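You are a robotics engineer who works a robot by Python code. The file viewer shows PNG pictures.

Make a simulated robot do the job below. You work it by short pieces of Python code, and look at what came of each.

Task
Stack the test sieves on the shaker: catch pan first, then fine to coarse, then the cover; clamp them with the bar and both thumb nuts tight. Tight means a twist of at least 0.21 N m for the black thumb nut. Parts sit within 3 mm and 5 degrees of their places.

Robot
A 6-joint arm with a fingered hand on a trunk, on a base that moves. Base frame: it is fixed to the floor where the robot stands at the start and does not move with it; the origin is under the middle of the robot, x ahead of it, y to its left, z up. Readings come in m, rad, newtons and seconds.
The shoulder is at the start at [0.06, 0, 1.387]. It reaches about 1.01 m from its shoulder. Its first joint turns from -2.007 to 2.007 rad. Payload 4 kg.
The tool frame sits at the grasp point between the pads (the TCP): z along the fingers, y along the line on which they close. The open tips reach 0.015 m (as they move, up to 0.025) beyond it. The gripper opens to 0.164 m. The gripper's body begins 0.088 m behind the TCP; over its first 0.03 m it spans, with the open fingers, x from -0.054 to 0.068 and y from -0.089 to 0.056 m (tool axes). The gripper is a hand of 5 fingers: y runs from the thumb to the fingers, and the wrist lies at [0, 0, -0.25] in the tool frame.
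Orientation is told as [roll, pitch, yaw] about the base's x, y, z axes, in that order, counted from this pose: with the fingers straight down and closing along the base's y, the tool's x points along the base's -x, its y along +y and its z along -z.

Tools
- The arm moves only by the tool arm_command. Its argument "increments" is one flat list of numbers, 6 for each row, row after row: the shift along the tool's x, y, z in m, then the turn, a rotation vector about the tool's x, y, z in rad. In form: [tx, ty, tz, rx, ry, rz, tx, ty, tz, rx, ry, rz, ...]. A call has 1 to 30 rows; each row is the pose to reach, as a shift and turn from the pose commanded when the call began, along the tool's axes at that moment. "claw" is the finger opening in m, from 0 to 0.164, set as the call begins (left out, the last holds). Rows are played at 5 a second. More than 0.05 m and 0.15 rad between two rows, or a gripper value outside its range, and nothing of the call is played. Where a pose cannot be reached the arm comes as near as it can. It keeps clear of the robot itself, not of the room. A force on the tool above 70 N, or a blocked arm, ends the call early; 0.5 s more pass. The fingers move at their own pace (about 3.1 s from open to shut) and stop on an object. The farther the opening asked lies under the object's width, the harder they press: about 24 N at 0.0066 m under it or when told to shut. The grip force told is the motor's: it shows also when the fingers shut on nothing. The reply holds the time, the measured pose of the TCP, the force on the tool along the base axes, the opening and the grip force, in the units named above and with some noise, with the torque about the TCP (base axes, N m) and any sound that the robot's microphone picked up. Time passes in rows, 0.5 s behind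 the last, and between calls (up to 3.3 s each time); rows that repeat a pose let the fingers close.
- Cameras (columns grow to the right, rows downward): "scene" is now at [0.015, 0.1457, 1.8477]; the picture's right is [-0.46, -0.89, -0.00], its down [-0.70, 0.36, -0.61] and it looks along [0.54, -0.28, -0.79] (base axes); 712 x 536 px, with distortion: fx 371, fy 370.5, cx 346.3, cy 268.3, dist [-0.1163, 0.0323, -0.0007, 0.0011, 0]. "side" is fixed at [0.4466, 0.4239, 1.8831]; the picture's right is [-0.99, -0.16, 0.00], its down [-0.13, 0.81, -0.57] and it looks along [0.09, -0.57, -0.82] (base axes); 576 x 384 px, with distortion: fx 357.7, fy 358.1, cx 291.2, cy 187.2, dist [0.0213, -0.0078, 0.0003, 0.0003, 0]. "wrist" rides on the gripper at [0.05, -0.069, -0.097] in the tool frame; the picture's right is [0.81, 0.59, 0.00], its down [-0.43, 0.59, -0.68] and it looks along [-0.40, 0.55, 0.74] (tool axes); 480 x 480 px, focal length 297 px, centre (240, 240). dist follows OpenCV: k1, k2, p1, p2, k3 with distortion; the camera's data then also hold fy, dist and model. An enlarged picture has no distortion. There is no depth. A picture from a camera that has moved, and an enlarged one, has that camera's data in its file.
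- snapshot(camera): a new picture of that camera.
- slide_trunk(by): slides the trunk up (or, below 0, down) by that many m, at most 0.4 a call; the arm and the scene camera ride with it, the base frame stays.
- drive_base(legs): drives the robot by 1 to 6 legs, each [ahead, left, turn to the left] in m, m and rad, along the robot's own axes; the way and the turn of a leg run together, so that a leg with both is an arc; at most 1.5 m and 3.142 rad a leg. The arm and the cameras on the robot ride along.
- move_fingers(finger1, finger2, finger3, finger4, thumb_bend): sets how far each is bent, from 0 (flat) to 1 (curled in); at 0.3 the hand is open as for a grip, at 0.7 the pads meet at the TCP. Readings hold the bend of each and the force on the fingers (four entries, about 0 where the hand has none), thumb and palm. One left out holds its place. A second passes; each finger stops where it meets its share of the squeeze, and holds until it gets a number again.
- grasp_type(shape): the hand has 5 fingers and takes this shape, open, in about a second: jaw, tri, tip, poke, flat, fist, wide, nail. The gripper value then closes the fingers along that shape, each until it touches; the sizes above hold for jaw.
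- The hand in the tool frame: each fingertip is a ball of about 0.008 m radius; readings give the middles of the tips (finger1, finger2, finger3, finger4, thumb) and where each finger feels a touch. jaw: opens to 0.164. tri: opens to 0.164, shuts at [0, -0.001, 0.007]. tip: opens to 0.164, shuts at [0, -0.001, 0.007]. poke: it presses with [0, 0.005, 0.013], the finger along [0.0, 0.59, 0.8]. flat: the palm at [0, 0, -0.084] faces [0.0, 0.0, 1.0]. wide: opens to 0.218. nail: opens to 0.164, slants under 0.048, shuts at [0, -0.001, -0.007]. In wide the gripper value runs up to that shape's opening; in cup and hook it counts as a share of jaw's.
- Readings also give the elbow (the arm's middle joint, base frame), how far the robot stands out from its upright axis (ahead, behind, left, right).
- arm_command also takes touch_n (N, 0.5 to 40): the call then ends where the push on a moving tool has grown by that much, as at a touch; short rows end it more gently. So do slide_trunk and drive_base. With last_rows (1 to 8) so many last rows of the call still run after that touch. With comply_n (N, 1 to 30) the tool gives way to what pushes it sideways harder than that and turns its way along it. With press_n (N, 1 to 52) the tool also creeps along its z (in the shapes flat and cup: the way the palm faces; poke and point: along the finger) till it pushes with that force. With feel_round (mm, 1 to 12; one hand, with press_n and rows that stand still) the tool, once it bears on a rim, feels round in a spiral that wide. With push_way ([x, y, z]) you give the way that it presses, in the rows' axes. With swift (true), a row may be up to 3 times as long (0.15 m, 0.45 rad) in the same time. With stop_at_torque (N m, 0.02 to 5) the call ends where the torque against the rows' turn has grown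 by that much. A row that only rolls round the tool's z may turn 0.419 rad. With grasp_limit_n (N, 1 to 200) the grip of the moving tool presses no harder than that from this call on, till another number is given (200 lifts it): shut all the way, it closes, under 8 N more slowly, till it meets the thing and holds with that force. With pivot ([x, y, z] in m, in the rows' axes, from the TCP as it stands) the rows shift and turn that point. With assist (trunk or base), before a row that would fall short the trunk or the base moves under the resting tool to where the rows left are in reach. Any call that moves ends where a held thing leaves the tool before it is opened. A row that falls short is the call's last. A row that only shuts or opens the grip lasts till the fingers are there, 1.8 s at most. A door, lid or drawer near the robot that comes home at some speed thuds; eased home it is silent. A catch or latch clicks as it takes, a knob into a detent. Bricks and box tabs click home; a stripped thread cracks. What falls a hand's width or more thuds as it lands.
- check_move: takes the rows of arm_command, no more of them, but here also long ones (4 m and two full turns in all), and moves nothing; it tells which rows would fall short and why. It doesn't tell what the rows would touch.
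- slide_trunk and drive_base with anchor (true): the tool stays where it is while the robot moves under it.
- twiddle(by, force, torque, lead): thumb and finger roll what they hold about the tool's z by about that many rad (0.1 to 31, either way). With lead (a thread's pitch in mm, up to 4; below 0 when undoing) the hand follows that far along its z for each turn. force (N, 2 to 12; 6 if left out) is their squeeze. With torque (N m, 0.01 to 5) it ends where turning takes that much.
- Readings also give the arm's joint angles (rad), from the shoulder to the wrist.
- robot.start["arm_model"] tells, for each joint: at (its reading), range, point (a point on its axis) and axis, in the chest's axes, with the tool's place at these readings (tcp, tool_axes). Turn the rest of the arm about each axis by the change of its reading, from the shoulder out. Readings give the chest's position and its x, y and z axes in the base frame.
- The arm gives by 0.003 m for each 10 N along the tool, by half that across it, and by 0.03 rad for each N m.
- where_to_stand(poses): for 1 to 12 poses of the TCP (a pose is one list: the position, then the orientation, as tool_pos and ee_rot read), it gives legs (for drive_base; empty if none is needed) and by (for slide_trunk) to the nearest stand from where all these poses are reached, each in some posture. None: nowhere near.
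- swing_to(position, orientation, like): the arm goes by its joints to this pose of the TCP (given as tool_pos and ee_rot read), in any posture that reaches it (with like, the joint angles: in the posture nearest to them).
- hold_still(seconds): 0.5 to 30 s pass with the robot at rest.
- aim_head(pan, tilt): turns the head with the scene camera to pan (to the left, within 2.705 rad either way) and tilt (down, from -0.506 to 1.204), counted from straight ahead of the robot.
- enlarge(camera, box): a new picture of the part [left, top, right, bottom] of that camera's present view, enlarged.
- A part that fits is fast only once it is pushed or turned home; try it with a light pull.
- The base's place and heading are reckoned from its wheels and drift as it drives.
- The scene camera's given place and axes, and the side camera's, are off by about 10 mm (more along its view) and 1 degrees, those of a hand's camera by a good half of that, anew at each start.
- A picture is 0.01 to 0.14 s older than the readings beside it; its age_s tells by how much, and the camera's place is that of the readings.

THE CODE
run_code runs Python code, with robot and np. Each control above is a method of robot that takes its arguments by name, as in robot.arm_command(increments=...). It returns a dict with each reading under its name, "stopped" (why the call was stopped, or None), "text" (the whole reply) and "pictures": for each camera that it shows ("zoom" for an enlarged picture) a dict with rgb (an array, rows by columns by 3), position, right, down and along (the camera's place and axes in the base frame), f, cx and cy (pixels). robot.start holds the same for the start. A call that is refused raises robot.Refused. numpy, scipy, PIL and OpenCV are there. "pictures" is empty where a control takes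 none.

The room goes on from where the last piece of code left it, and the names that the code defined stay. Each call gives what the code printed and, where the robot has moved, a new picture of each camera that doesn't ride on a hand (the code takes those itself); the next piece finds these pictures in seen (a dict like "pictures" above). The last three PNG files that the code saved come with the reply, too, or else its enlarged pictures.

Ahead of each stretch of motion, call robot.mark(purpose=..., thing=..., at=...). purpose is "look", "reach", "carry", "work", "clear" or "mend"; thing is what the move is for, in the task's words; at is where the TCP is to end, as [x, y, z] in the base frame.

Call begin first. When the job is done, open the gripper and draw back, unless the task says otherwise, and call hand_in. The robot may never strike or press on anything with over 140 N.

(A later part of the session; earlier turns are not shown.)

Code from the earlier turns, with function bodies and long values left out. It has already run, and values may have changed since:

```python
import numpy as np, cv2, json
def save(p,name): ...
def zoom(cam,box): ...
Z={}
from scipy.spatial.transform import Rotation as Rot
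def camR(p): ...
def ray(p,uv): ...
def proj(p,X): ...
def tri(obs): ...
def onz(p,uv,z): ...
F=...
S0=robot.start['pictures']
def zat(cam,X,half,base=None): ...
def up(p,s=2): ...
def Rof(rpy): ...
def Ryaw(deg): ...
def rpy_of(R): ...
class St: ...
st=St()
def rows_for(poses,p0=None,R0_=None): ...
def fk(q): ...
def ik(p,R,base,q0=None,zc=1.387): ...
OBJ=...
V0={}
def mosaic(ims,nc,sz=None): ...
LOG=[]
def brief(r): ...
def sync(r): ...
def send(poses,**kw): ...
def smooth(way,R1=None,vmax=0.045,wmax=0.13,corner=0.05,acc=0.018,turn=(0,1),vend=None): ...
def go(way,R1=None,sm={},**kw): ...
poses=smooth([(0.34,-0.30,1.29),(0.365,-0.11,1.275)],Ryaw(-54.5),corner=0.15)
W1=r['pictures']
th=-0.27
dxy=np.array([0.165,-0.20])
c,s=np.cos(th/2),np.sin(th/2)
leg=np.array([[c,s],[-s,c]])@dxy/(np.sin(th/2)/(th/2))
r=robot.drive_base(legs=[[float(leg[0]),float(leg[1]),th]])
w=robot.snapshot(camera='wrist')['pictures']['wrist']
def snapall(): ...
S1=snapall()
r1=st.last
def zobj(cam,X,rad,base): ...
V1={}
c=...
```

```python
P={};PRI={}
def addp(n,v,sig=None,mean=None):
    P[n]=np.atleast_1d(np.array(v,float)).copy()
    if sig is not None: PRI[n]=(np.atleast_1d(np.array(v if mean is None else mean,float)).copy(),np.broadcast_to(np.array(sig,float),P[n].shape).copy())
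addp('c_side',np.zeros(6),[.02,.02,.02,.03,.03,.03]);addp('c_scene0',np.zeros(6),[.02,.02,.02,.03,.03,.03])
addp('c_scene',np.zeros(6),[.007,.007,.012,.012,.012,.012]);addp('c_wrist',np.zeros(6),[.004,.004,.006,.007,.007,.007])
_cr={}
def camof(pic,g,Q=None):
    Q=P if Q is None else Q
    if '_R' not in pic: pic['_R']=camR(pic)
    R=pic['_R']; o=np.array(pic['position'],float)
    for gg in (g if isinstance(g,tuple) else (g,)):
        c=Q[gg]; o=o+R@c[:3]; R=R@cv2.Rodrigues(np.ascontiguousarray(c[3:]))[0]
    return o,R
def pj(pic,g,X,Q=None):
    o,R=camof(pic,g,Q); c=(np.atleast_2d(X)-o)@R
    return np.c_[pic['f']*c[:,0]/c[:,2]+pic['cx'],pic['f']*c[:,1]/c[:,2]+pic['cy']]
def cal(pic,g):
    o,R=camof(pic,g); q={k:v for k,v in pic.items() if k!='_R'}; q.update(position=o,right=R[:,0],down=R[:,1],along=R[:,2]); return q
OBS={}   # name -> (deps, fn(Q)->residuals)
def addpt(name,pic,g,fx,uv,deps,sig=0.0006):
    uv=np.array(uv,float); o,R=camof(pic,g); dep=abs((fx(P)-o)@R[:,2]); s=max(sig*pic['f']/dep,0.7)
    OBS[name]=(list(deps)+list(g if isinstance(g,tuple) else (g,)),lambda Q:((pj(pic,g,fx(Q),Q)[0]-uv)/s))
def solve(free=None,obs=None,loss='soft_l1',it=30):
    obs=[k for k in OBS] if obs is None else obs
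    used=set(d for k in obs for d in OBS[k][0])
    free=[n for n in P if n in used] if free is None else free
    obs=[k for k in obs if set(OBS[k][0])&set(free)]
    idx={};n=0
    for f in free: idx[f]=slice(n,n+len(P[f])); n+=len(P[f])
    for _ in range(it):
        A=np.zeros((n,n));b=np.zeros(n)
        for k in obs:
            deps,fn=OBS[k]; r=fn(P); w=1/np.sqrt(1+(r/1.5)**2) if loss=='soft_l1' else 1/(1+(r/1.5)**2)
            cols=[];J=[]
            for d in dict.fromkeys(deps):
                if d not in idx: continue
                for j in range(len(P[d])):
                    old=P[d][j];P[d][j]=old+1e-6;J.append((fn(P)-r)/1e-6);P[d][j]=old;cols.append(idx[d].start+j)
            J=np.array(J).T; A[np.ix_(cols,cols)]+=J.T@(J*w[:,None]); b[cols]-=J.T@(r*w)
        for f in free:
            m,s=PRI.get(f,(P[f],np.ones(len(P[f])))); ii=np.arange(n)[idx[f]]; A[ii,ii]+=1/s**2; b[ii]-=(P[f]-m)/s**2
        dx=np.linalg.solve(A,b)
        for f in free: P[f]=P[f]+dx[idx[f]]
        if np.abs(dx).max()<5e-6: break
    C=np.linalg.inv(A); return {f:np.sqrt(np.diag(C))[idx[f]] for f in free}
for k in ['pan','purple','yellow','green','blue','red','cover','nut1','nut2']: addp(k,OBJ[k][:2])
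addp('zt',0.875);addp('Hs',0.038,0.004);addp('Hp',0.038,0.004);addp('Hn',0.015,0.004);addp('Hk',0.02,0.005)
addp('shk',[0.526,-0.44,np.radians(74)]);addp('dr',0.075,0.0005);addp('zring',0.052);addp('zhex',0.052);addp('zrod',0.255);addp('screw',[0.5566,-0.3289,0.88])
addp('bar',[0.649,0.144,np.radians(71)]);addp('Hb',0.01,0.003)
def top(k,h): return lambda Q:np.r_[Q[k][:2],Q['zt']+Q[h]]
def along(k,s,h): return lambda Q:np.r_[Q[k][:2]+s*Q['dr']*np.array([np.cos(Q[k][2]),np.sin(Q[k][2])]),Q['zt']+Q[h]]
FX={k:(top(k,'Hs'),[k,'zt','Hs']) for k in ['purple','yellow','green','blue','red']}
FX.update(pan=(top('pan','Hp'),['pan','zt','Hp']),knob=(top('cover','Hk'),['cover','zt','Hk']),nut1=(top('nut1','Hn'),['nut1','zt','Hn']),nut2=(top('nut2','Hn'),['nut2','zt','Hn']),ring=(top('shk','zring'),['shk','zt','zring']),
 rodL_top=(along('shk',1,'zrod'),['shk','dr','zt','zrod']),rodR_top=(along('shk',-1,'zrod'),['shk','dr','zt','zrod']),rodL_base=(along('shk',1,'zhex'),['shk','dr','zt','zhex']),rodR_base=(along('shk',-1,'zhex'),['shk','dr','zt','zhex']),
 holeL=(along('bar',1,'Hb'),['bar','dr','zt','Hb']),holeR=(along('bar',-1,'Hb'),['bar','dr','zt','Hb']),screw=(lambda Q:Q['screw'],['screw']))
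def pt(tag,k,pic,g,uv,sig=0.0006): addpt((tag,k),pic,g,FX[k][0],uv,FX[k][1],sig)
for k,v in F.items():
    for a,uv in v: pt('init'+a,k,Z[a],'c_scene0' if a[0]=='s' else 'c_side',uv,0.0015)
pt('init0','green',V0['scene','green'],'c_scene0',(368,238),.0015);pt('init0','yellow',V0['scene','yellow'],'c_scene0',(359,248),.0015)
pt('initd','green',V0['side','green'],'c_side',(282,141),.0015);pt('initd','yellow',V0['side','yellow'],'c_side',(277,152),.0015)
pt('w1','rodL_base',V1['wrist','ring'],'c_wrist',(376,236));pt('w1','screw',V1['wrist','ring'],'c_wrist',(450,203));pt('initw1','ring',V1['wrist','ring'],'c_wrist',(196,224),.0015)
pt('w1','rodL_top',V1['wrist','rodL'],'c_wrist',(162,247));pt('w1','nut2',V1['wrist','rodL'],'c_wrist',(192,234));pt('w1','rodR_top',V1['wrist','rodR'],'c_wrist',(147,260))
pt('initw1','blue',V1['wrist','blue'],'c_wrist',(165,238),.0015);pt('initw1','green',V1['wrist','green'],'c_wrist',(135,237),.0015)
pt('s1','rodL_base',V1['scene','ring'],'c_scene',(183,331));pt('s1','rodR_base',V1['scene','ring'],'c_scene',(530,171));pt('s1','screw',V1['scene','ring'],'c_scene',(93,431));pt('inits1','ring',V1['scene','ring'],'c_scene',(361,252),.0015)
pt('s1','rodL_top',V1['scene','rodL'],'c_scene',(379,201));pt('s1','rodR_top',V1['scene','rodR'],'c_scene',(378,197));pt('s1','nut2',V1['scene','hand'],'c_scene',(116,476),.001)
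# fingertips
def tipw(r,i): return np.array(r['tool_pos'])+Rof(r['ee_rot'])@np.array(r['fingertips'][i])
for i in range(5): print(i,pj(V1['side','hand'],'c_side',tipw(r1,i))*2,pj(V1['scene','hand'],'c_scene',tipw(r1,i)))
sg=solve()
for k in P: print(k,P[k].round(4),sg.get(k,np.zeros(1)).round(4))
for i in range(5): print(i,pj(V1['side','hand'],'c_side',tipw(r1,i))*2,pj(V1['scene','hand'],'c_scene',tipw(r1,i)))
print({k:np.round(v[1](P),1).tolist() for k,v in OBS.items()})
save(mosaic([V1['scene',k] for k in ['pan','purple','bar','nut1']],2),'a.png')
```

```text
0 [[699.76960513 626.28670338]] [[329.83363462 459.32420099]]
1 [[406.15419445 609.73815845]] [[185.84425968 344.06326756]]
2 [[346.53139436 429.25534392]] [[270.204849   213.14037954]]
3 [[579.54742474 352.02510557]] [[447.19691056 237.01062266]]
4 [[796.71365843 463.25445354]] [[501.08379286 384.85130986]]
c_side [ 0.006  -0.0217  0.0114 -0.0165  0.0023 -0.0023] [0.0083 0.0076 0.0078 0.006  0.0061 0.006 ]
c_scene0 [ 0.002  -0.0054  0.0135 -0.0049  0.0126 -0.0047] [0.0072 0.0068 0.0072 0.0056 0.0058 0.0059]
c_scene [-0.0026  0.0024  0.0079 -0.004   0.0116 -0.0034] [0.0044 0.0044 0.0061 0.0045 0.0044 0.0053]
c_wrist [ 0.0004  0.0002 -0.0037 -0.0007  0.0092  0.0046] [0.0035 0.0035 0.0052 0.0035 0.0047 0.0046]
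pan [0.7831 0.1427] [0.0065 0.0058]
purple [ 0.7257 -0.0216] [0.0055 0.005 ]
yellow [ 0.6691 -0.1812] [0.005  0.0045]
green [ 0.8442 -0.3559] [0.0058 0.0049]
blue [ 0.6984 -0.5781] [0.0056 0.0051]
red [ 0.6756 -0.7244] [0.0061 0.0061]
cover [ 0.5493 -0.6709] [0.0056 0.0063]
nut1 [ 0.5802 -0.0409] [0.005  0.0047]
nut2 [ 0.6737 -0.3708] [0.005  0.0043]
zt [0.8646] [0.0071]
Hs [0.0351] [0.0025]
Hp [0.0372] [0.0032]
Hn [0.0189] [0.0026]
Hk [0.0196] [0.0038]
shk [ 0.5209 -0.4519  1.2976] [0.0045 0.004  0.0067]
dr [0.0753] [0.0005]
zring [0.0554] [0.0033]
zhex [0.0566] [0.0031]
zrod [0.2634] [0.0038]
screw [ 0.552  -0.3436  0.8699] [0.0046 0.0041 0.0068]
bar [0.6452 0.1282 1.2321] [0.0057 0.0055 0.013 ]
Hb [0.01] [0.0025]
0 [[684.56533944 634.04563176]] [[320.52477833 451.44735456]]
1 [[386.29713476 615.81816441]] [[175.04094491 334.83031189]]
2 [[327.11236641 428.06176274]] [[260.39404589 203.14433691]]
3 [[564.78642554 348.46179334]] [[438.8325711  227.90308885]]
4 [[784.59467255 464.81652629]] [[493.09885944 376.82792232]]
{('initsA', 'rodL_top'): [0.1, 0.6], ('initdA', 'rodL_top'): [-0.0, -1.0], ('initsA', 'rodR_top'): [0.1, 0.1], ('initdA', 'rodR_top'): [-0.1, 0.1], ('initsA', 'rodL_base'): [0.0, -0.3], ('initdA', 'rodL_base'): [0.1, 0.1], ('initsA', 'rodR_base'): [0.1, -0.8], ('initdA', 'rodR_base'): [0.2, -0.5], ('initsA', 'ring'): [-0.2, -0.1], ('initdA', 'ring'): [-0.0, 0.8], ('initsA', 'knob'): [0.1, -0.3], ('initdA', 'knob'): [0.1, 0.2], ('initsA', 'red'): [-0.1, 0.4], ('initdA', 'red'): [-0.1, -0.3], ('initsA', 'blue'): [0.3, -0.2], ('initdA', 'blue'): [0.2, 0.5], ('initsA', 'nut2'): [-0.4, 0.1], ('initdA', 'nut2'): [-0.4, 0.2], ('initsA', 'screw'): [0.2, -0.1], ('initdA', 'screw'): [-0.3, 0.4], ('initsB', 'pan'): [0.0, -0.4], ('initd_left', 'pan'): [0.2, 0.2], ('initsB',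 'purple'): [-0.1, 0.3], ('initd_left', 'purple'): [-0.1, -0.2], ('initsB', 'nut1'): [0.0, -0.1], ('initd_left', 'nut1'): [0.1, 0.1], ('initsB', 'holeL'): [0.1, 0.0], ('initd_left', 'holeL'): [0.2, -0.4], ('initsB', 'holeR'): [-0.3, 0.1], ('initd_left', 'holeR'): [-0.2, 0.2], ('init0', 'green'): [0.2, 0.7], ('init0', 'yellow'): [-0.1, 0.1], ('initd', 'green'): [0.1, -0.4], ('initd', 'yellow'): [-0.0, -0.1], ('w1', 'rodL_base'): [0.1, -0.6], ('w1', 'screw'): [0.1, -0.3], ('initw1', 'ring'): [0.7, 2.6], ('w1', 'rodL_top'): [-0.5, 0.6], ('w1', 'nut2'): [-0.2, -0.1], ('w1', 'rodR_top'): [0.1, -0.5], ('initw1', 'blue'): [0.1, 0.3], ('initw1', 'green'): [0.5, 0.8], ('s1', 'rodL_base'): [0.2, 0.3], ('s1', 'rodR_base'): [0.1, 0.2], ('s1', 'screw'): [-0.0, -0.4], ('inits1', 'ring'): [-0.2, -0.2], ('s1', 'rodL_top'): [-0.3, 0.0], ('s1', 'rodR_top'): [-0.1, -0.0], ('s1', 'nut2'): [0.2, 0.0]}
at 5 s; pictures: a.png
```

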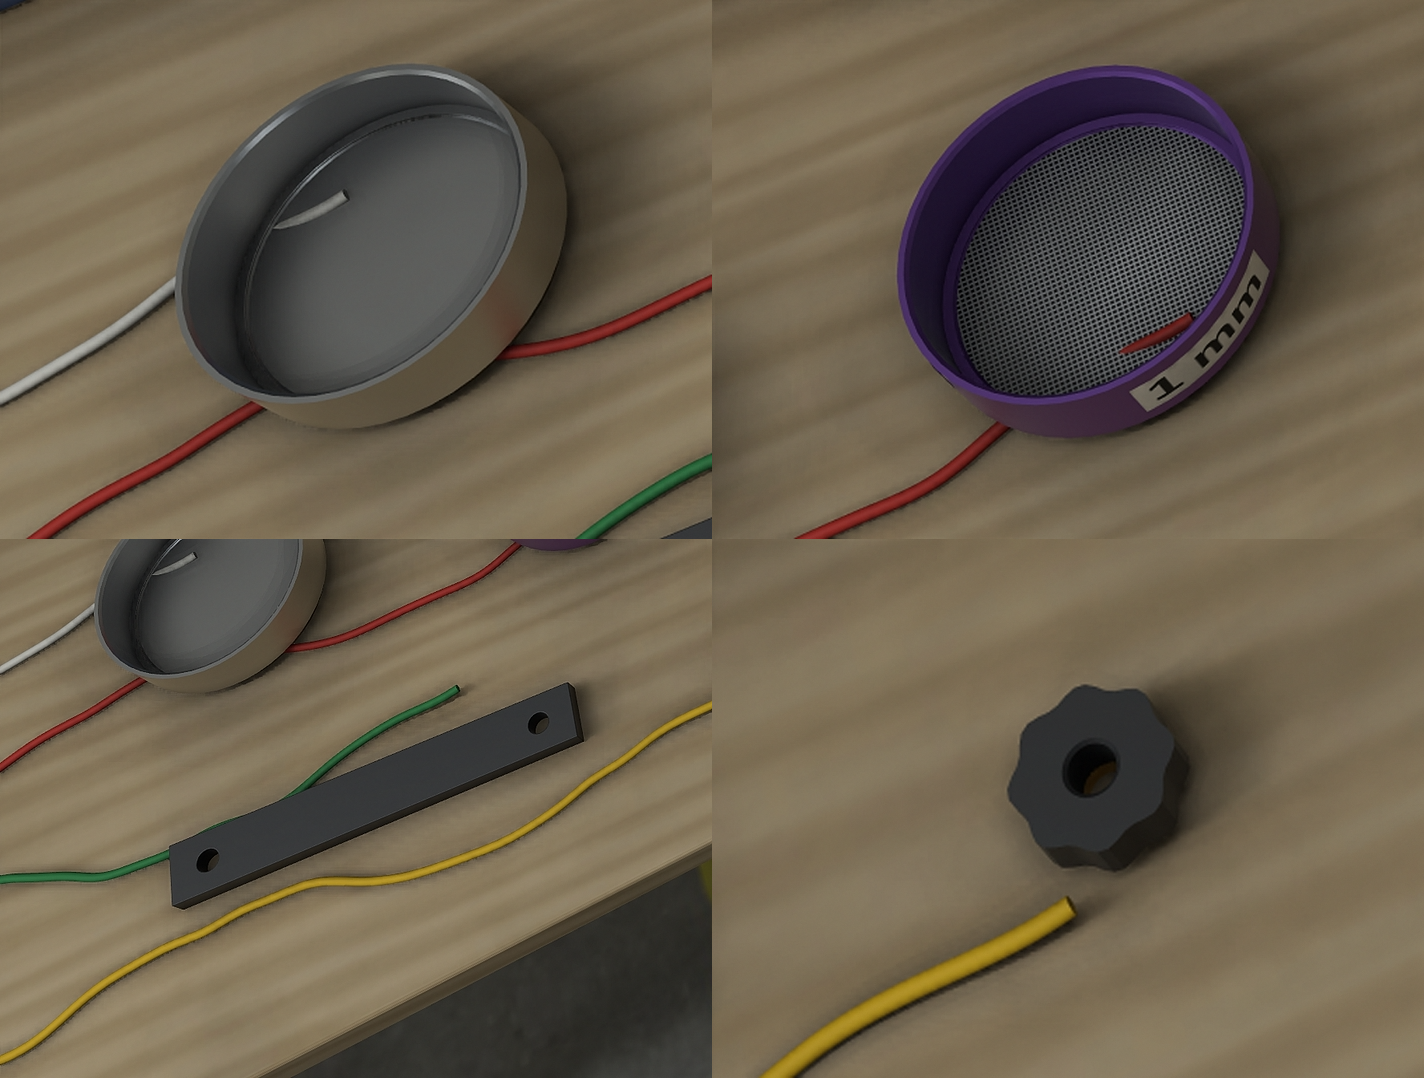

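```python
ANG=np.radians([-18,54,126,198,270])
addp('pinD',[0.089,-0.012,0.01],[.003,.005,.003]);addp('pinM',[0.08,-0.042,0.011],[.01,.01,.003]);addp('thD',[0,0,0],[.0005,.0005,.001]);addp('thM',[0,0,0],[.0005,.0005,.002])
def toolpose(r,tag):
    n='e_'+tag
    if n not in P: addp(n,np.zeros(6),[.0004]*3+[.001]*3)
    p=np.array(r['tool_pos']);R=Rof(r['ee_rot'])
    return n,(lambda Q:(p+R@Q[n][:3],R@cv2.Rodrigues(np.ascontiguousarray(Q[n][3:]))[0]))
def pinloc(Q,i,j,s):
    v=Q['pin'+j]+(Q['th'+j] if i==4 else 0); a=ANG[i]
    return np.array([v[0]*np.cos(a)-s*v[2]*np.sin(a),v[0]*np.sin(a)+s*v[2]*np.cos(a),v[1]])
def pinobs(tag,r,pic,g,i,j,s,uv,sig=0.0005):
    n,tp=toolpose(r,tag)
    addpt((tag,g,'pin',i,j),pic,g,lambda Q:(lambda t:t[0]+t[1]@pinloc(Q,i,j,s))(tp(Q)),uv,[n,'pin'+j,'th'+j],sig)
def tipobs(tag,r,pic,g,i,uv):
    n,tp=toolpose(r,tag); loc=np.array([0.09*np.cos(ANG[i]),0.09*np.sin(ANG[i]),0.007])
    addpt((tag,g,'tip',i),pic,g,lambda Q:(lambda t:t[0]+t[1]@loc)(tp(Q)),uv,[n],0.0015)
hs=V1['side','hand'];hc=V1['scene','hand'];hw=S1['wrist']
h2=lambda uv:(np.array(uv)+0.5)/2-0.5
for i,j,s,uv in [(0,'D',1,(657,577)),(0,'M',1,(647,485)),(1,'D',-1,(411,557)),(1,'M',-1,(438,467)),(2,'D',-1,(331,389)),(2,'M',-1,(359,324)),(4,'D',1,(777,423)),(4,'M',1,(757,353))]: pinobs('h1',r1,hs,'c_side',i,j,s,h2(uv))
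for i,uv in enumerate([(679,628),(384,604),(325,421),(560,342),(777,456)]): tipobs('h1',r1,hs,'c_side',i,h2(uv))
for i,j,s,uv in [(1,'D',-1,(187,319)),(1,'M',-1,(209,281))]: pinobs('h1',r1,hc,'c_scene',i,j,s,uv)
pinobs('h1',r1,V1['scene','rodR'],'c_scene',4,'D',1,(569,307))
for i,uv in [(0,(320,448)),(1,(176,330)),(4,(490,372))]: tipobs('h1',r1,hc,'c_scene',i,uv)
# wrist camera: pins are fixed relative to it
WC={'position':np.array([0.05,-0.069,-0.097])}
Rt=Rof(r1['ee_rot']); wl={'position':Rt.T@(hw['position']-np.array(r1['tool_pos'])),'right':Rt.T@hw['right'],'down':Rt.T@hw['down'],'along':Rt.T@hw['along'],'f':297.,'cx':240.,'cy':240.}
print(wl); w0=S0['wrist']; Rt0=Rof(robot.start['ee_rot']); print(Rt0.T@(w0['position']-np.array(robot.start['tool_pos'])),Rt0.T@w0['along'])
for i,j,s,uv in [(4,'D',1,(133,112)),(4,'M',1,(116,289)),(0,'D',-1,(815,116)),(0,'M',-1,(846,288))]:
    addpt(('wl','pin',i,j),wl,'c_wrist',(lambda Q,i=i,j=j,s=s:pinloc(Q,i,j,s)),h2(uv),['pin'+j,'th'+j],0.0005)
addpt(('wl','tip3'),wl,'c_wrist',lambda Q:np.array([0.09*np.cos(ANG[2]),0.09*np.sin(ANG[2]),0.007]),h2((477,657)),[],0.0012)
pt('s1','holeL',V1['scene','bar'],'c_scene',(208,321));pt('s1','holeR',V1['scene','bar'],'c_scene',(539,184));pt('s1','nut1',V1['scene','nut1'],'c_scene',(379,231),0.0003)
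pt('s0','holeL',V0['scene','bar'],'c_scene0',(142,297));pt('s0','holeR',V0['scene','bar'],'c_scene0',(565,249));pt('s0','nut1',V0['scene','nut1'],'c_scene0',(345,267),.0003);pt('s0','nut2',V0['scene','nut2'],'c_scene0',(351,262),.0003)
pt('d0','nut1',V0['side','nut1'],'c_side',(280,168),.0003);pt('d0','nut2',V0['side','nut2'],'c_side',(281,158),.0003)
pt('inits1','pan',V1['scene','pan'],'c_scene',(352,231),.0015);pt('inits1','purple',V1['scene','purple'],'c_scene',(363,235),.0015)
sg=solve()
def report(keys=None):
    for k in (keys or P): print(k,P[k].round(4),sg.get(k,np.zeros(1)).round(4))
report()
print({k:np.round(v[1](P),1).tolist() for k,v in OBS.items() if np.abs(v[1](P)).max()>1})
```

```text
{'position': array([ 0.05112065, -0.06899204, -0.09821338]), 'right': array([8.09607565e-01, 5.87078165e-01, 6.16239151e-04]), 'down': array([-0.43205777,  0.59643636, -0.67656251]), 'along': array([-0.39752091,  0.54739041,  0.73640458]), 'f': 297.0, 'cx': 240.0, 'cy': 240.0}
[ 0.05020447 -0.069      -0.09555025] [-0.3975643   0.5481      0.73589793]
c_side [ 0.0107 -0.0107  0.01   -0.0096 -0.0003 -0.0042] [0.0031 0.0033 0.0045 0.003  0.0028 0.0025]
c_scene0 [ 0.0004  0.0004  0.0084 -0.0029  0.0135 -0.0073] [0.0044 0.0045 0.0041 0.0039 0.0037 0.0028]
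c_scene [-0.0032  0.0029  0.0059 -0.005   0.0135 -0.002 ] [0.0018 0.0021 0.0034 0.0028 0.0025 0.0025]
c_wrist [-0.0015 -0.001  -0.0038  0.0009  0.011   0.0047] [0.0005 0.0006 0.0009 0.0023 0.0031 0.0032]
pan [0.7797 0.1464] [0.003  0.0028]
purple [ 0.7234 -0.0185] [0.0022 0.0022]
yellow [ 0.6673 -0.1795] [0.002 0.002]
green [ 0.844  -0.3555] [0.0026 0.002 ]
blue [ 0.6981 -0.5793] [0.0021 0.0025]
red [ 0.6761 -0.7273] [0.0023 0.0033]
cover [ 0.5488 -0.6736] [0.0022 0.0042]
nut1 [ 0.5777 -0.0382] [0.0014 0.0019]
nut2 [ 0.6727 -0.3713] [0.0015 0.0014]
zt [0.862] [0.0035]
Hs [0.035] [0.0022]
Hp [0.0381] [0.0028]
Hn [0.0182] [0.002]
Hk [0.0193] [0.0036]
shk [ 0.5198 -0.453   1.2969] [0.0008 0.001  0.0043]
dr [0.0758] [0.0004]
zring [0.0542] [0.0028]
zhex [0.0553] [0.0025]
zrod [0.2634] [0.0028]
screw [ 0.5508 -0.3439  0.8662] [0.0012 0.0013 0.0031]
bar [0.6422 0.1311 1.2312] [0.0021 0.0026 0.005 ]
Hb [0.0101] [0.0021]
pinD [ 0.0841 -0.0139  0.0079] [0.0005 0.0008 0.0004]
pinM [ 0.0726 -0.0449  0.0086] [0.0004 0.0008 0.0004]
thD [ 0.0001 -0.     -0.    ] [0.0004 0.0004 0.0006]
thM [-0.0003  0.0001 -0.    ] [0.0004 0.0005 0.0008]
e_h1 [-0.0001  0.     -0.0001 -0.0001  0.     -0.    ] [0.0004 0.0004 0.0004 0.001  0.001  0.001 ]
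{('initdA', 'rodL_top'): [-0.4, -2.0], ('initw1', 'ring'): [0.7, 2.6], ('w1', 'rodR_top'): [0.4, -1.1]}
at 5 s; pictures: none, as the robot has not moved
```

```python
for i in range(3):
    s=robot.snapshot(camera='wrist'); print([k for k in s],s['text'],s['pictures']['wrist']['position'],s.get('tool_pos'))
from scipy.ndimage import map_coordinates, gaussian_filter
def labimg(pic):
    if '_L' not in pic:
        a=np.asarray(pic['rgb']).astype(np.float32); a=np.log(a+12.)
        pic['_L']=np.stack([gaussian_filter(a[...,c],0.8) for c in range(3)],-1)
    return pic['_L']
def profiles(pic,uv,nrm,offs):
    L=labimg(pic); t=np.c_[-nrm[:,1],nrm[:,0]]; out=0
    for dt in (-2,0,2):
        q=uv[:,None,:]+nrm[:,None,:]*offs[None,:,None]+dt*t[:,None,:]
        out=out+np.stack([map_coordinates(L[...,c],[q[...,1],q[...,0]],order=1,mode='nearest') for c in range(3)],-1)
    return np.linalg.norm(np.gradient(out/3,axis=1),axis=2)
def circ(c,r,th): return np.c_[c[0]+r*np.cos(th),c[1]+r*np.sin(th),np.full(len(th),c[2])]
def arcs(pic,g,c,r,side,n=36,lim=88):
    o,R=camof(pic,g); a=np.arctan2(c[1]-o[1],c[0]-o[0])
    if side=='all': return np.linspace(0,2*np.pi,n,endpoint=False)
    return a+(0 if side=='far' else np.pi)+np.radians(np.linspace(-lim,lim,n))
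EDG={}
def addcirc(name,pic,g,fc,deps,side,win=0.002,sig=0.0004,n=36,lim=88,shift=(0,0),mask=None,thr=0.012):
    c,r=fc(P); th=arcs(pic,g,c,r,side,n,lim)
    uv=pj(pic,g,circ(c,r,th)); t=pj(pic,g,circ(c,r,th+1e-3))-uv; nrm=np.c_[t[:,1],-t[:,0]]; nrm/=np.linalg.norm(nrm,axis=1)[:,None]
    uv=uv+np.array(shift)
    o,R=camof(pic,g); sc_=pic['f']/abs((c-o)@R[:,2]); w=max(win*sc_,2); offs=np.arange(-w,w+.01,0.5)
    G=profiles(pic,uv,nrm,offs); j=G[:,1:-1].argmax(1)+1; ii=np.arange(len(j))
    a,b,cc=G[ii,j-1],G[ii,j],G[ii,j+1]; d=offs[j]+0.5*np.clip(0.5*(a-cc)/(a-2*b+cc-1e-12),-1,1)
    q=uv+nrm*d[:,None]; H,W=pic['rgb'].shape[:2]
    ok=(b>thr)&(b>=a)&(b>=cc)&(q[:,0]>3)&(q[:,0]<W-4)&(q[:,1]>3)&(q[:,1]<H-4)
    if mask is not None: ok&=mask(q)
    th,q,nrm=th[ok],q[ok],nrm[ok]
    if len(th)<4: OBS.pop(name,None); EDG.pop(name,None); return
    s=max(sig*sc_,0.5)*np.sqrt(max(len(th),8)/8)**0.0
    def fn(Q):
        c,r=fc(Q); return ((pj(pic,g,circ(c,r,th),Q)-q)*nrm).sum(1)/s
    OBS[name]=(list(deps)+list(g if isinstance(g,tuple) else (g,)),fn); EDG[name]=(pic,g,fc,q,th)
def overlay(pic,s=1):
    im=up(pic,s).copy() if s!=1 else np.asarray(pic['rgb']).copy()
    im=(255*(im/255.)**0.7).astype(np.uint8)
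    for k,(p,g,fc,q,th) in EDG.items():
        if p is not pic: continue
        c,r=fc(P)
        for u in pj(p,g,circ(c,r,np.linspace(th.min(),th.max(),50))): cv2.circle(im,tuple(np.round((u+.5)*s-.5).astype(int)),1,(0,255,255),-1)
        for u in q: cv2.circle(im,tuple(np.round((u+.5)*s-.5).astype(int)),2,(255,0,0),1)
    return im
def drawc(pic,g,cs,s=1):
    im=up(pic,s).copy(); im=(255*(im/255.)**0.7).astype(np.uint8)
    for c,r in cs:
        for u in pj(pic,g,circ(np.array(c),r,np.linspace(0,6.28,60))): cv2.circle(im,tuple(np.round((u+.5)*s-.5).astype(int)),1,(0,255,255),-1)
    return im
ims=[]
for pic,g,k in [(V0['scene','yellow'],'c_scene0','yellow'),(V1['scene','purple'],'c_scene','purple'),(V1['scene','pan'],'c_scene','pan')]:
    c=FX[k][0](P); ims.append(drawc(pic,g,[(c,0.045),(c-[0,0,0.028 if k!='pan' else 0.038],0.045)]))
c=FX['ring'][0](P); ims.append(drawc(V1['scene','ring'],'c_scene',[(c,0.054),(c,0.046)]))
save(mosaic(ims,2),'a.png')
```

```text
['stopped', 'text', 'taken', 'pictures'] taken [ 0.406  -0.378   1.3736] None
['stopped', 'text', 'taken', 'pictures'] taken [ 0.406  -0.378   1.3736] None
['stopped', 'text', 'taken', 'pictures'] taken [ 0.406  -0.378   1.3736] None
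at 5 s; pictures: a.png
```

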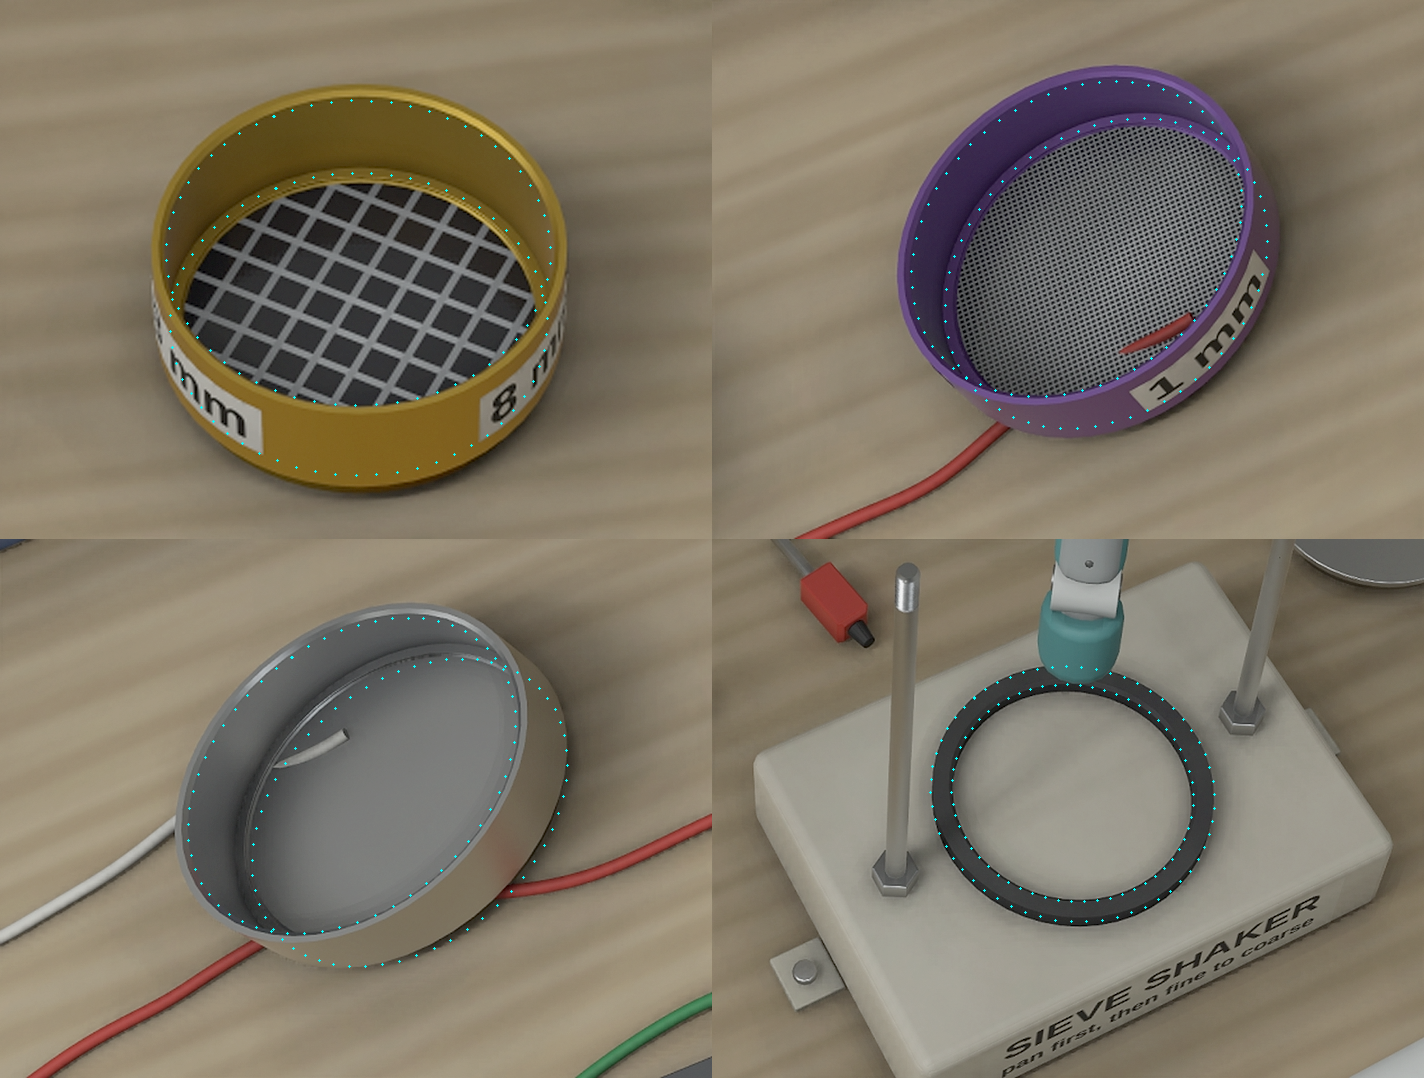

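```python
addp('Ro',0.0482,0.002);addp('Ri',0.0452,0.002);addp('ch',0.001,0.0015);addp('hb',0.028,0.002)
addp('Rro',0.054,0.002);addp('Rri',0.046,0.002);addp('hr',0.005,0.003);addp('chr',0.001,0.002)
ez=np.array([0,0,1.])
def sieve_edges(name,pic,g,ft,deps,win,parts='fib',mask=None,**kw):
    if 'f' in parts: addcirc((name,'f'),pic,g,lambda Q:(ft(Q),Q['Ro'][0]),deps+['Ro'],'far',win,mask=mask,**kw)
    if 'i' in parts: addcirc((name,'i'),pic,g,lambda Q:(ft(Q)-ez*Q['ch'],Q['Ri'][0]),deps+['Ri','ch'],'near',min(win,0.0012),n=16,lim=55,mask=mask,**kw)
    if 'b' in parts: addcirc((name,'b'),pic,g,lambda Q:(ft(Q)-ez*Q['hb'],Q['Ro'][0]),deps+['Ro','hb'],'near',win,n=24,mask=mask,**kw)
def ring_edges(name,pic,g,win,mask=None):
    ft,deps=FX['ring']
    addcirc((name,'fo'),pic,g,lambda Q:(ft(Q),Q['Rro'][0]),deps+['Rro'],'far',win,n=24,lim=80,mask=mask)
    addcirc((name,'no'),pic,g,lambda Q:(ft(Q)-ez*Q['hr'],Q['Rro'][0]),deps+['Rro','hr'],'near',win,n=24,lim=80,mask=mask)
    addcirc((name,'ni'),pic,g,lambda Q:(ft(Q)-ez*Q['chr'],Q['Rri'][0]),deps+['Rri','chr'],'near',win,n=24,lim=80,mask=mask)
    addcirc((name,'fi'),pic,g,lambda Q:(ft(Q)-ez*Q['hr'],Q['Rri'][0]),deps+['Rri','hr'],'far',win,n=24,lim=80,mask=mask)
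FX['pan']=(top('pan','Hs'),['pan','zt','Hs'])
sv=['pan','purple','yellow','green','blue','red']
views=[(V0['scene',k],'c_scene0',k,'s0') for k in sv]+[(V0['side',k],'c_side',k,'d0') for k in sv]+[(V1['scene',k],'c_scene',k,'s1') for k in sv[:5]]+[(V1['wrist',k],'c_wrist',k,'w1') for k in ['blue','green']]
rviews=[(V0['scene','ring'],'c_scene0','s0'),(V0['side','ring'],'c_side','d0'),(V1['scene','ring'],'c_scene','s1'),(V1['wrist','ring'],'c_wrist','w1')]
for k in [k for k in OBS if k[0].startswith('init') and k[1] in sv+['ring','rodL_top','rodR_top']]: del OBS[k]
for win in [0.002,0.0015,0.001]:
    for pic,g,k,t in views: sieve_edges((t,k),pic,g,*FX[k],win)
    for pic,g,t in rviews: ring_edges((t,'ring'),pic,g,win)
    sg=solve(loss='cauchy',it=8)
report()
save(mosaic([overlay(v[0]) for v in [views[i] for i in [0,2,5,12,13,16]]],3),'a.png')
save(mosaic([overlay(v[0]) for v in [views[i] for i in [6,11,17]]+rviews[1:]],3),'b.png')
print({k:round(float(np.median(np.abs(v[1](P)))),1) for k,v in OBS.items() if np.median(np.abs(v[1](P)))>0.7})
```

```text
c_side [ 0.0089 -0.0142  0.0085 -0.0133  0.0016 -0.0041] [0.0023 0.0016 0.0042 0.0006 0.0017 0.0022]
c_scene0 [ 0.0058 -0.0037  0.0071 -0.0066  0.0082 -0.0059] [0.0022 0.0013 0.0037 0.0008 0.0017 0.0022]
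c_scene [-0.0017  0.0016  0.0049 -0.0068  0.0116 -0.0013] [0.0013 0.0008 0.0031 0.0008 0.0018 0.0022]
c_wrist [-0.0019 -0.0007 -0.0039  0.0038  0.0144  0.0087] [0.0004 0.0005 0.0008 0.001  0.0019 0.0021]
pan [0.7791 0.1479] [0.002  0.0025]
purple [ 0.7241 -0.0175] [0.0015 0.0018]
yellow [ 0.6673 -0.1784] [0.001  0.0012]
green [ 0.8434 -0.3528] [0.0016 0.0011]
blue [ 0.6974 -0.5773] [0.0011 0.0011]
red [ 0.6738 -0.723 ] [0.0013 0.0016]
cover [ 0.5474 -0.6695] [0.0018 0.0036]
nut1 [ 0.5773 -0.037 ] [0.0011 0.0016]
nut2 [ 0.6717 -0.3692] [0.001  0.0008]
zt [0.8636] [0.0028]
Hs [0.0351] [0.0021]
Hp [0.0381] [0.]
Hn [0.0176] [0.0021]
Hk [0.0192] [0.0035]
shk [ 0.5191 -0.4514  1.2965] [0.0005 0.0005 0.0042]
dr [0.0757] [0.0003]
zring [0.0562] [0.0021]
zhex [0.0544] [0.0022]
zrod [0.2631] [0.0024]
screw [ 0.5496 -0.3417  0.8687] [0.0008 0.0007 0.0026]
bar [0.6415 0.1325 1.2308] [0.0017 0.0024 0.0048]
Hb [0.0105] [0.0021]
pinD [ 0.0841 -0.0141  0.0079] [0.0004 0.0008 0.0004]
pinM [ 0.0725 -0.0452  0.0086] [0.0004 0.0008 0.0004]
thD [0.0002 0.     0.0001] [0.0004 0.0004 0.0006]
thM [-0.0002  0.      0.    ] [0.0004 0.0005 0.0008]
e_h1 [-0.0002 -0.     -0.0001  0.      0.0001 -0.    ] [0.0003 0.0003 0.0004 0.001  0.001  0.001 ]
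Ro [0.0484] [0.0002]
Ri [0.0459] [0.0002]
ch [0.0001] [0.0002]
hb [0.0294] [0.0002]
Rro [0.0534] [0.0002]
Rri [0.0457] [0.0002]
hr [0.0073] [0.0002]
chr [0.0013] [0.0002]
{(('s0', 'pan'), 'f'): 1.1, (('s0', 'pan'), 'b'): 1.3, (('s0', 'purple'), 'i'): 0.8, (('s0', 'green'), 'i'): 1.3, (('d0', 'pan'), 'b'): 0.7, (('d0', 'purple'), 'i'): 1.3, (('s1', 'pan'), 'f'): 0.9, (('s1', 'pan'), 'b'): 1.4, (('s1', 'purple'), 'i'): 1.5, (('s1', 'yellow'), 'i'): 1.5, (('w1', 'blue'), 'b'): 0.8}
at 5 s; pictures: none, as the robot has not moved
```

View /workdir/runs/start0/a.png

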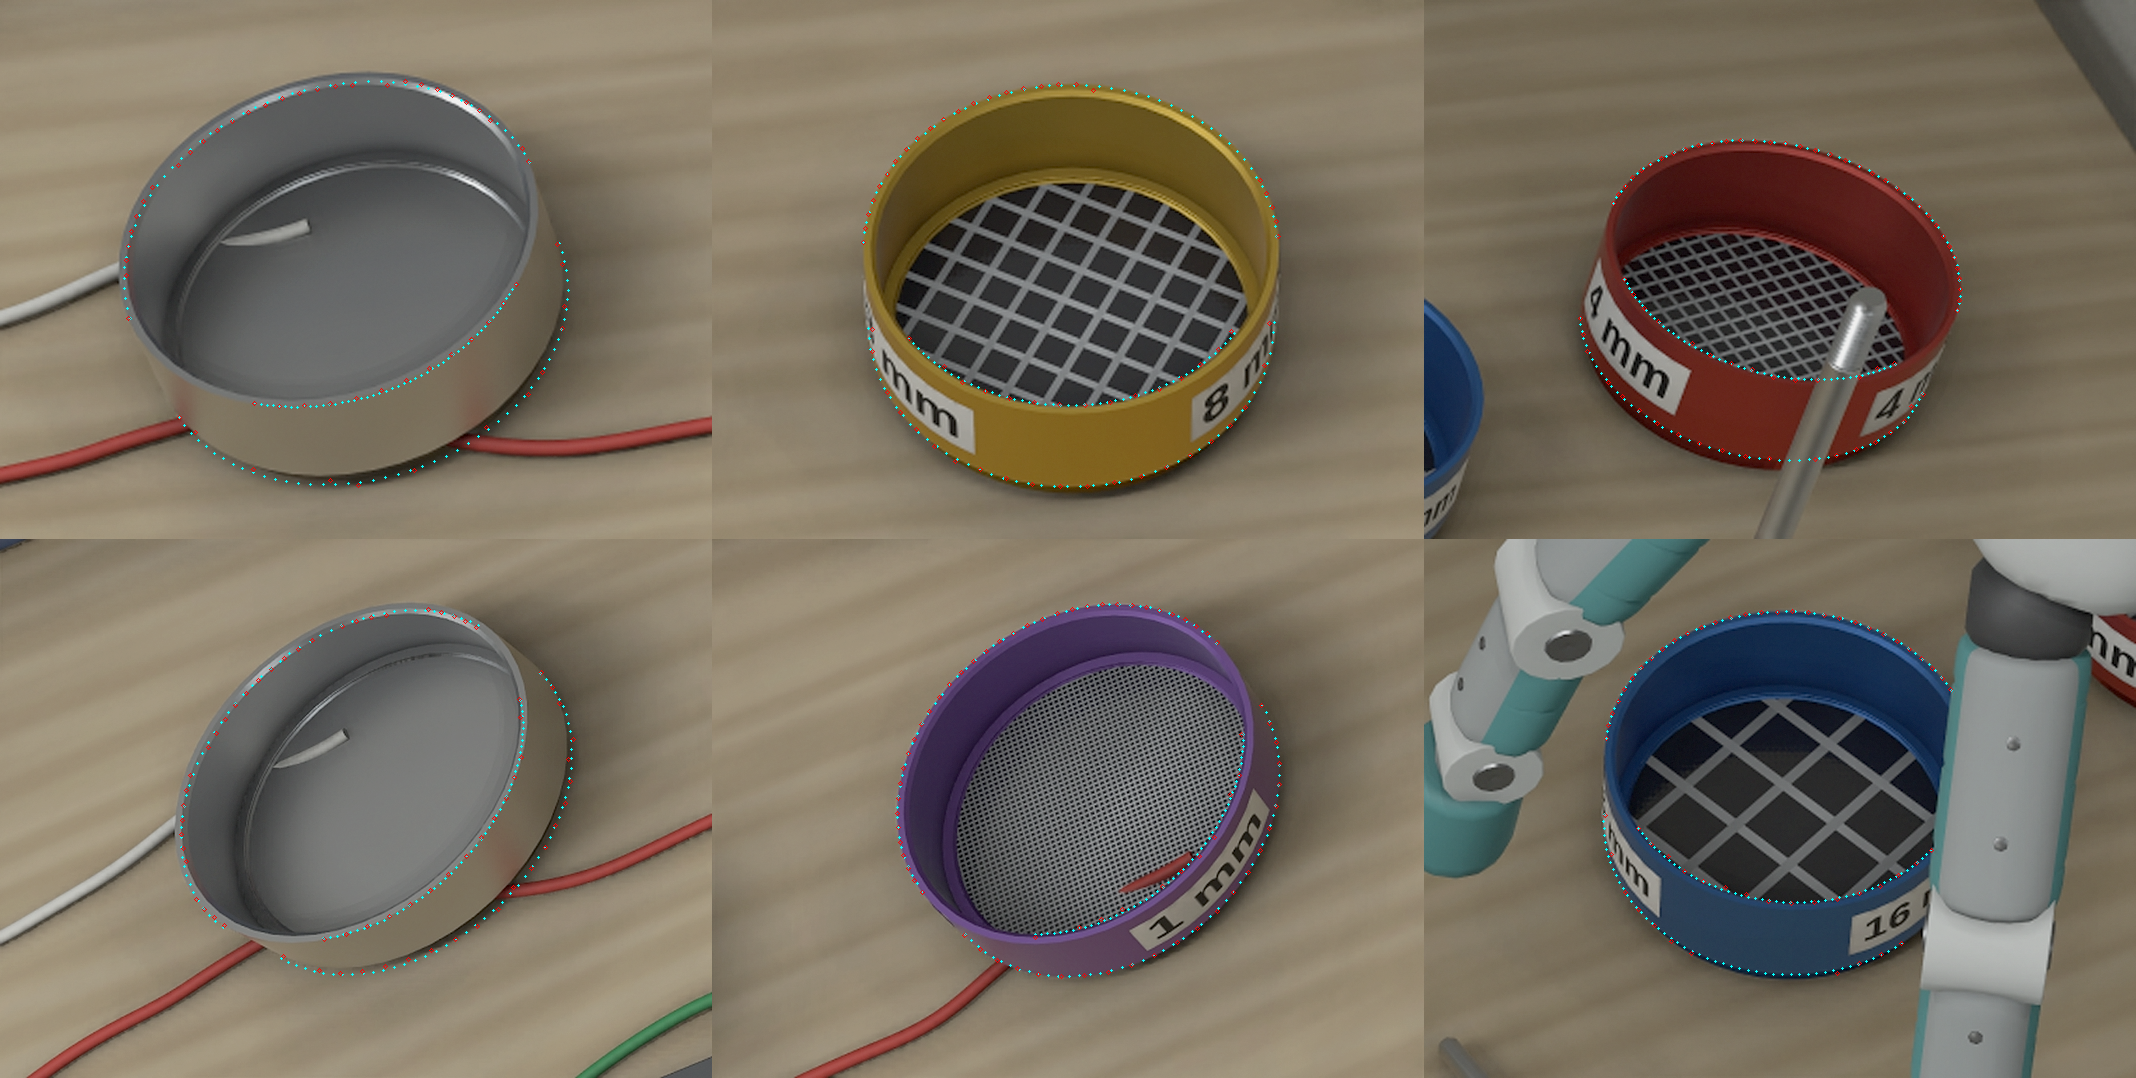

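View /workdir/runs/start0/b.png

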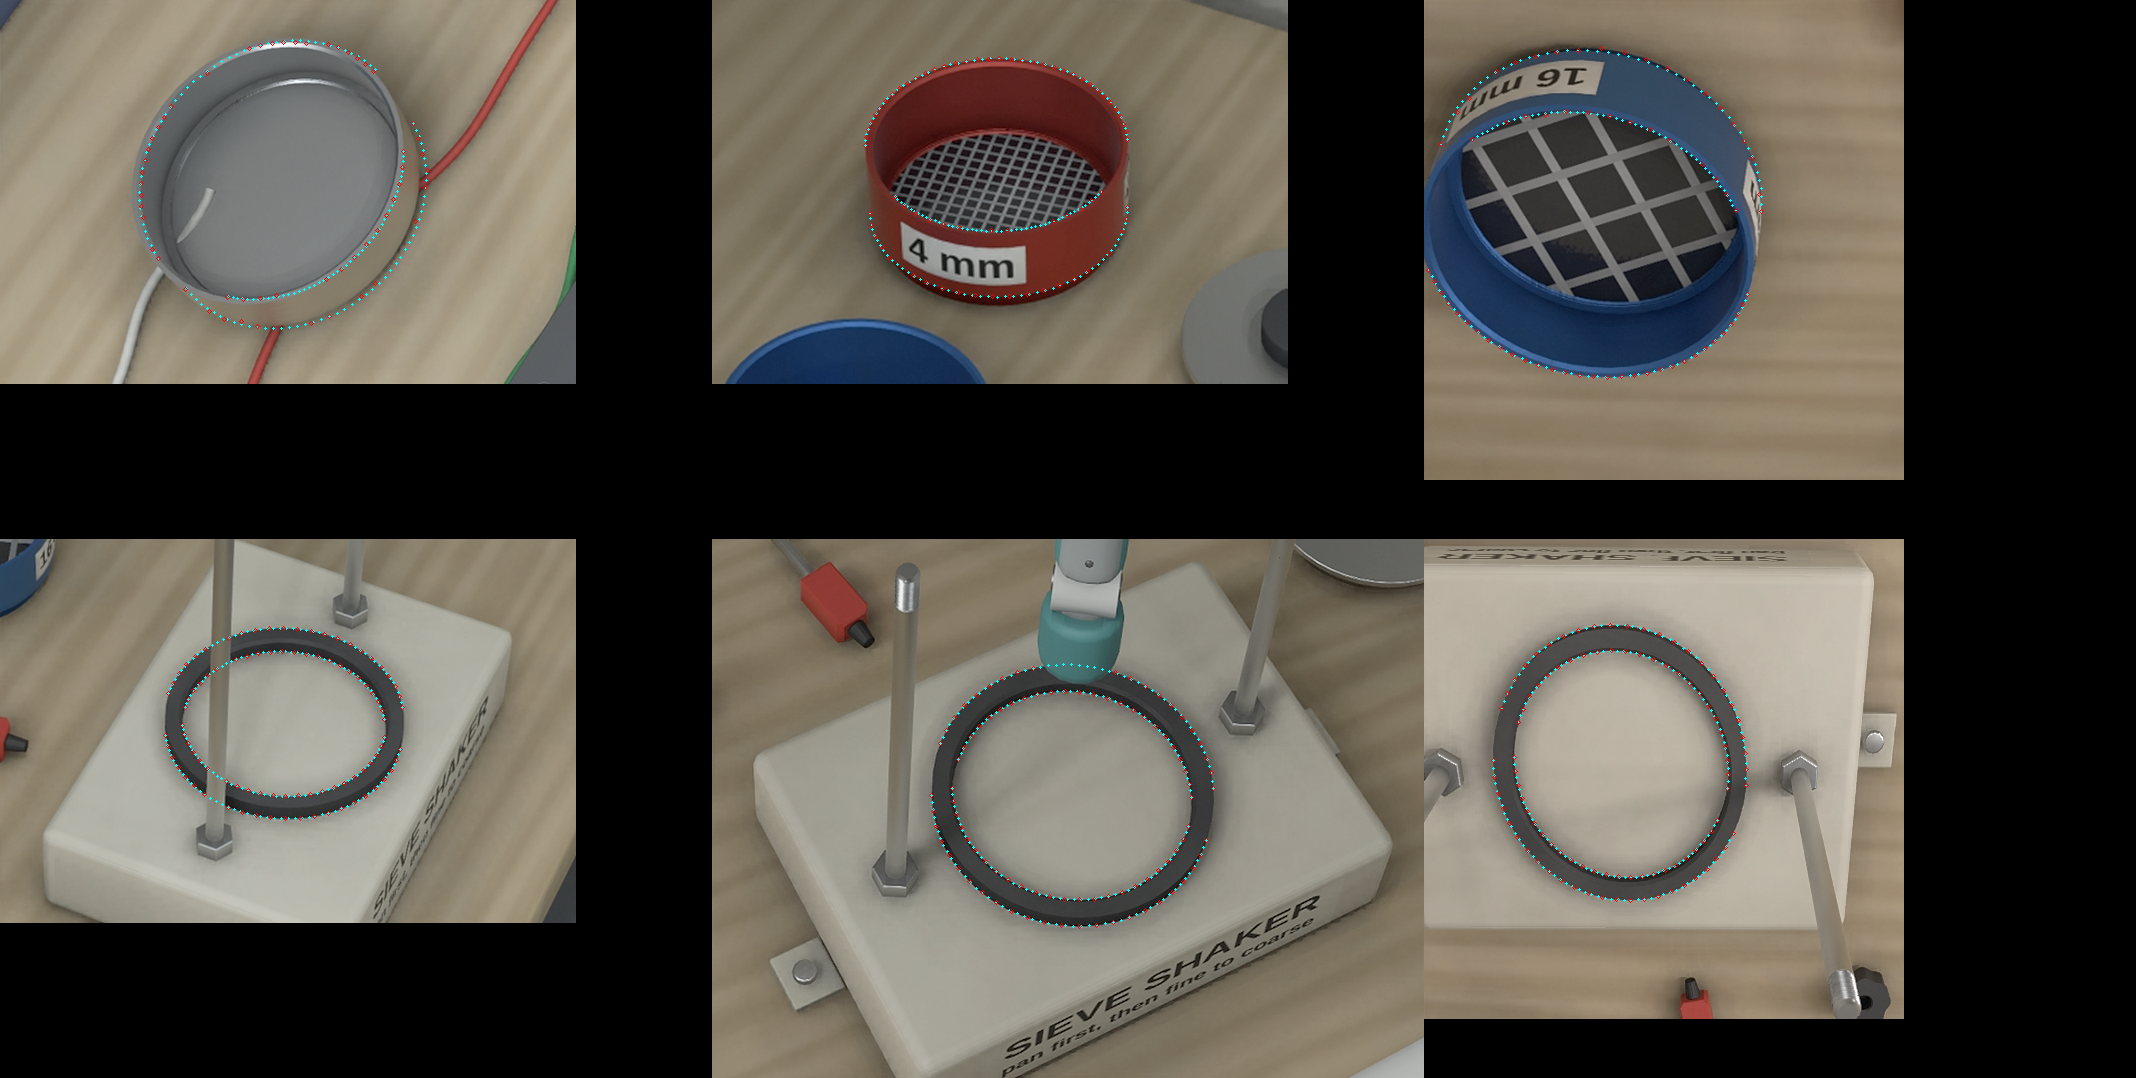

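```python
FX['pan']=(top('pan','Hp'),['pan','zt','Hp']); P['Hp'][:]=P['Hs']+0.0035; addp('hbp',0.0294,0.003); addp('Rs',0.0445,0.001)
def pan_edges(name,pic,g,ft,deps,win,mask=None,**kw):
    addcirc((name,'f'),pic,g,lambda Q:(ft(Q),Q['Ro'][0]),deps+['Ro'],'far',win,mask=mask,**kw)
    addcirc((name,'b'),pic,g,lambda Q:(ft(Q)-ez*Q['hbp'],Q['Ro'][0]),deps+['Ro','hbp'],'near',win,n=24,lim=70,mask=mask,**kw)
for k in [k for k in OBS if isinstance(k[0],tuple) and k[0][1]=='pan']: OBS.pop(k);EDG.pop(k,None)
for win in [0.0015,0.001,0.0007]:
    for pic,g,k,t in views:
        (pan_edges if k=='pan' else sieve_edges)((t,k),pic,g,*FX[k],win)
    for pic,g,t in rviews: ring_edges((t,'ring'),pic,g,win)
    sg=solve(loss='cauchy',it=8)
report()
ims=[overlay(v[0]) for v in [views[i] for i in [0,6,12]]]
pic=V0['side','red']; c=FX['red'][0](P); ims.append(drawc(pic,'c_side',[(np.r_[c[:2],P['zt']],0.0445)]))
save(mosaic(ims,2),'a.png'); robot.snapshot(camera='side');
```

```text
c_side [ 0.0096 -0.0128  0.0095 -0.0116  0.001  -0.0041] [0.0023 0.0016 0.0041 0.0006 0.0017 0.0022]
c_scene0 [ 0.0044 -0.0024  0.0085 -0.0054  0.0101 -0.0066] [0.0022 0.0013 0.0037 0.0008 0.0017 0.0022]
c_scene [-0.0031  0.0033  0.0053 -0.0047  0.0134 -0.002 ] [0.0013 0.0008 0.0031 0.0008 0.0018 0.0022]
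c_wrist [-0.0017 -0.0008 -0.0037  0.003   0.0123  0.0077] [0.0004 0.0005 0.0008 0.001  0.002  0.0021]
pan [0.7818 0.1468] [0.002  0.0025]
purple [ 0.7239 -0.0186] [0.0015 0.0018]
yellow [ 0.6674 -0.1795] [0.001  0.0012]
green [ 0.8436 -0.3541] [0.0016 0.0012]
blue [ 0.6979 -0.5788] [0.0011 0.0011]
red [ 0.6744 -0.7249] [0.0013 0.0016]
cover [ 0.5479 -0.6713] [0.0018 0.0036]
nut1 [ 0.5774 -0.038 ] [0.0011 0.0016]
nut2 [ 0.672  -0.3705] [0.001  0.0008]
zt [0.8624] [0.0026]
Hs [0.0359] [0.0018]
Hp [0.0362] [0.0018]
Hn [0.0182] [0.0019]
Hk [0.0198] [0.0035]
shk [ 0.5193 -0.4524  1.2973] [0.0005 0.0005 0.0042]
dr [0.0757] [0.0003]
zring [0.0573] [0.0018]
zhex [0.0555] [0.002]
zrod [0.2636] [0.0022]
screw [ 0.5498 -0.3428  0.8683] [0.0008 0.0007 0.0026]
bar [0.6417 0.1312 1.231 ] [0.0017 0.0024 0.0048]
Hb [0.0105] [0.002]
pinD [ 0.084  -0.0141  0.0079] [0.0004 0.0008 0.0004]
pinM [ 0.0725 -0.0452  0.0086] [0.0004 0.0008 0.0004]
thD [0.0002 0.     0.0001] [0.0004 0.0004 0.0006]
thM [-0.0002  0.      0.    ] [0.0004 0.0005 0.0008]
e_h1 [-0.0001 -0.0001 -0.0001  0.      0.     -0.0001] [0.0003 0.0003 0.0004 0.001  0.001  0.001 ]
Ro [0.0485] [0.0002]
Ri [0.0463] [0.0002]
ch [-0.0001] [0.0002]
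hb [0.0293] [0.0002]
Rro [0.0534] [0.0002]
Rri [0.0457] [0.0002]
hr [0.0073] [0.0002]
chr [0.0013] [0.0002]
hbp [0.0295] [0.0002]
Rs [0.0445] [0.]
at 5 s; pictures: a.png
```

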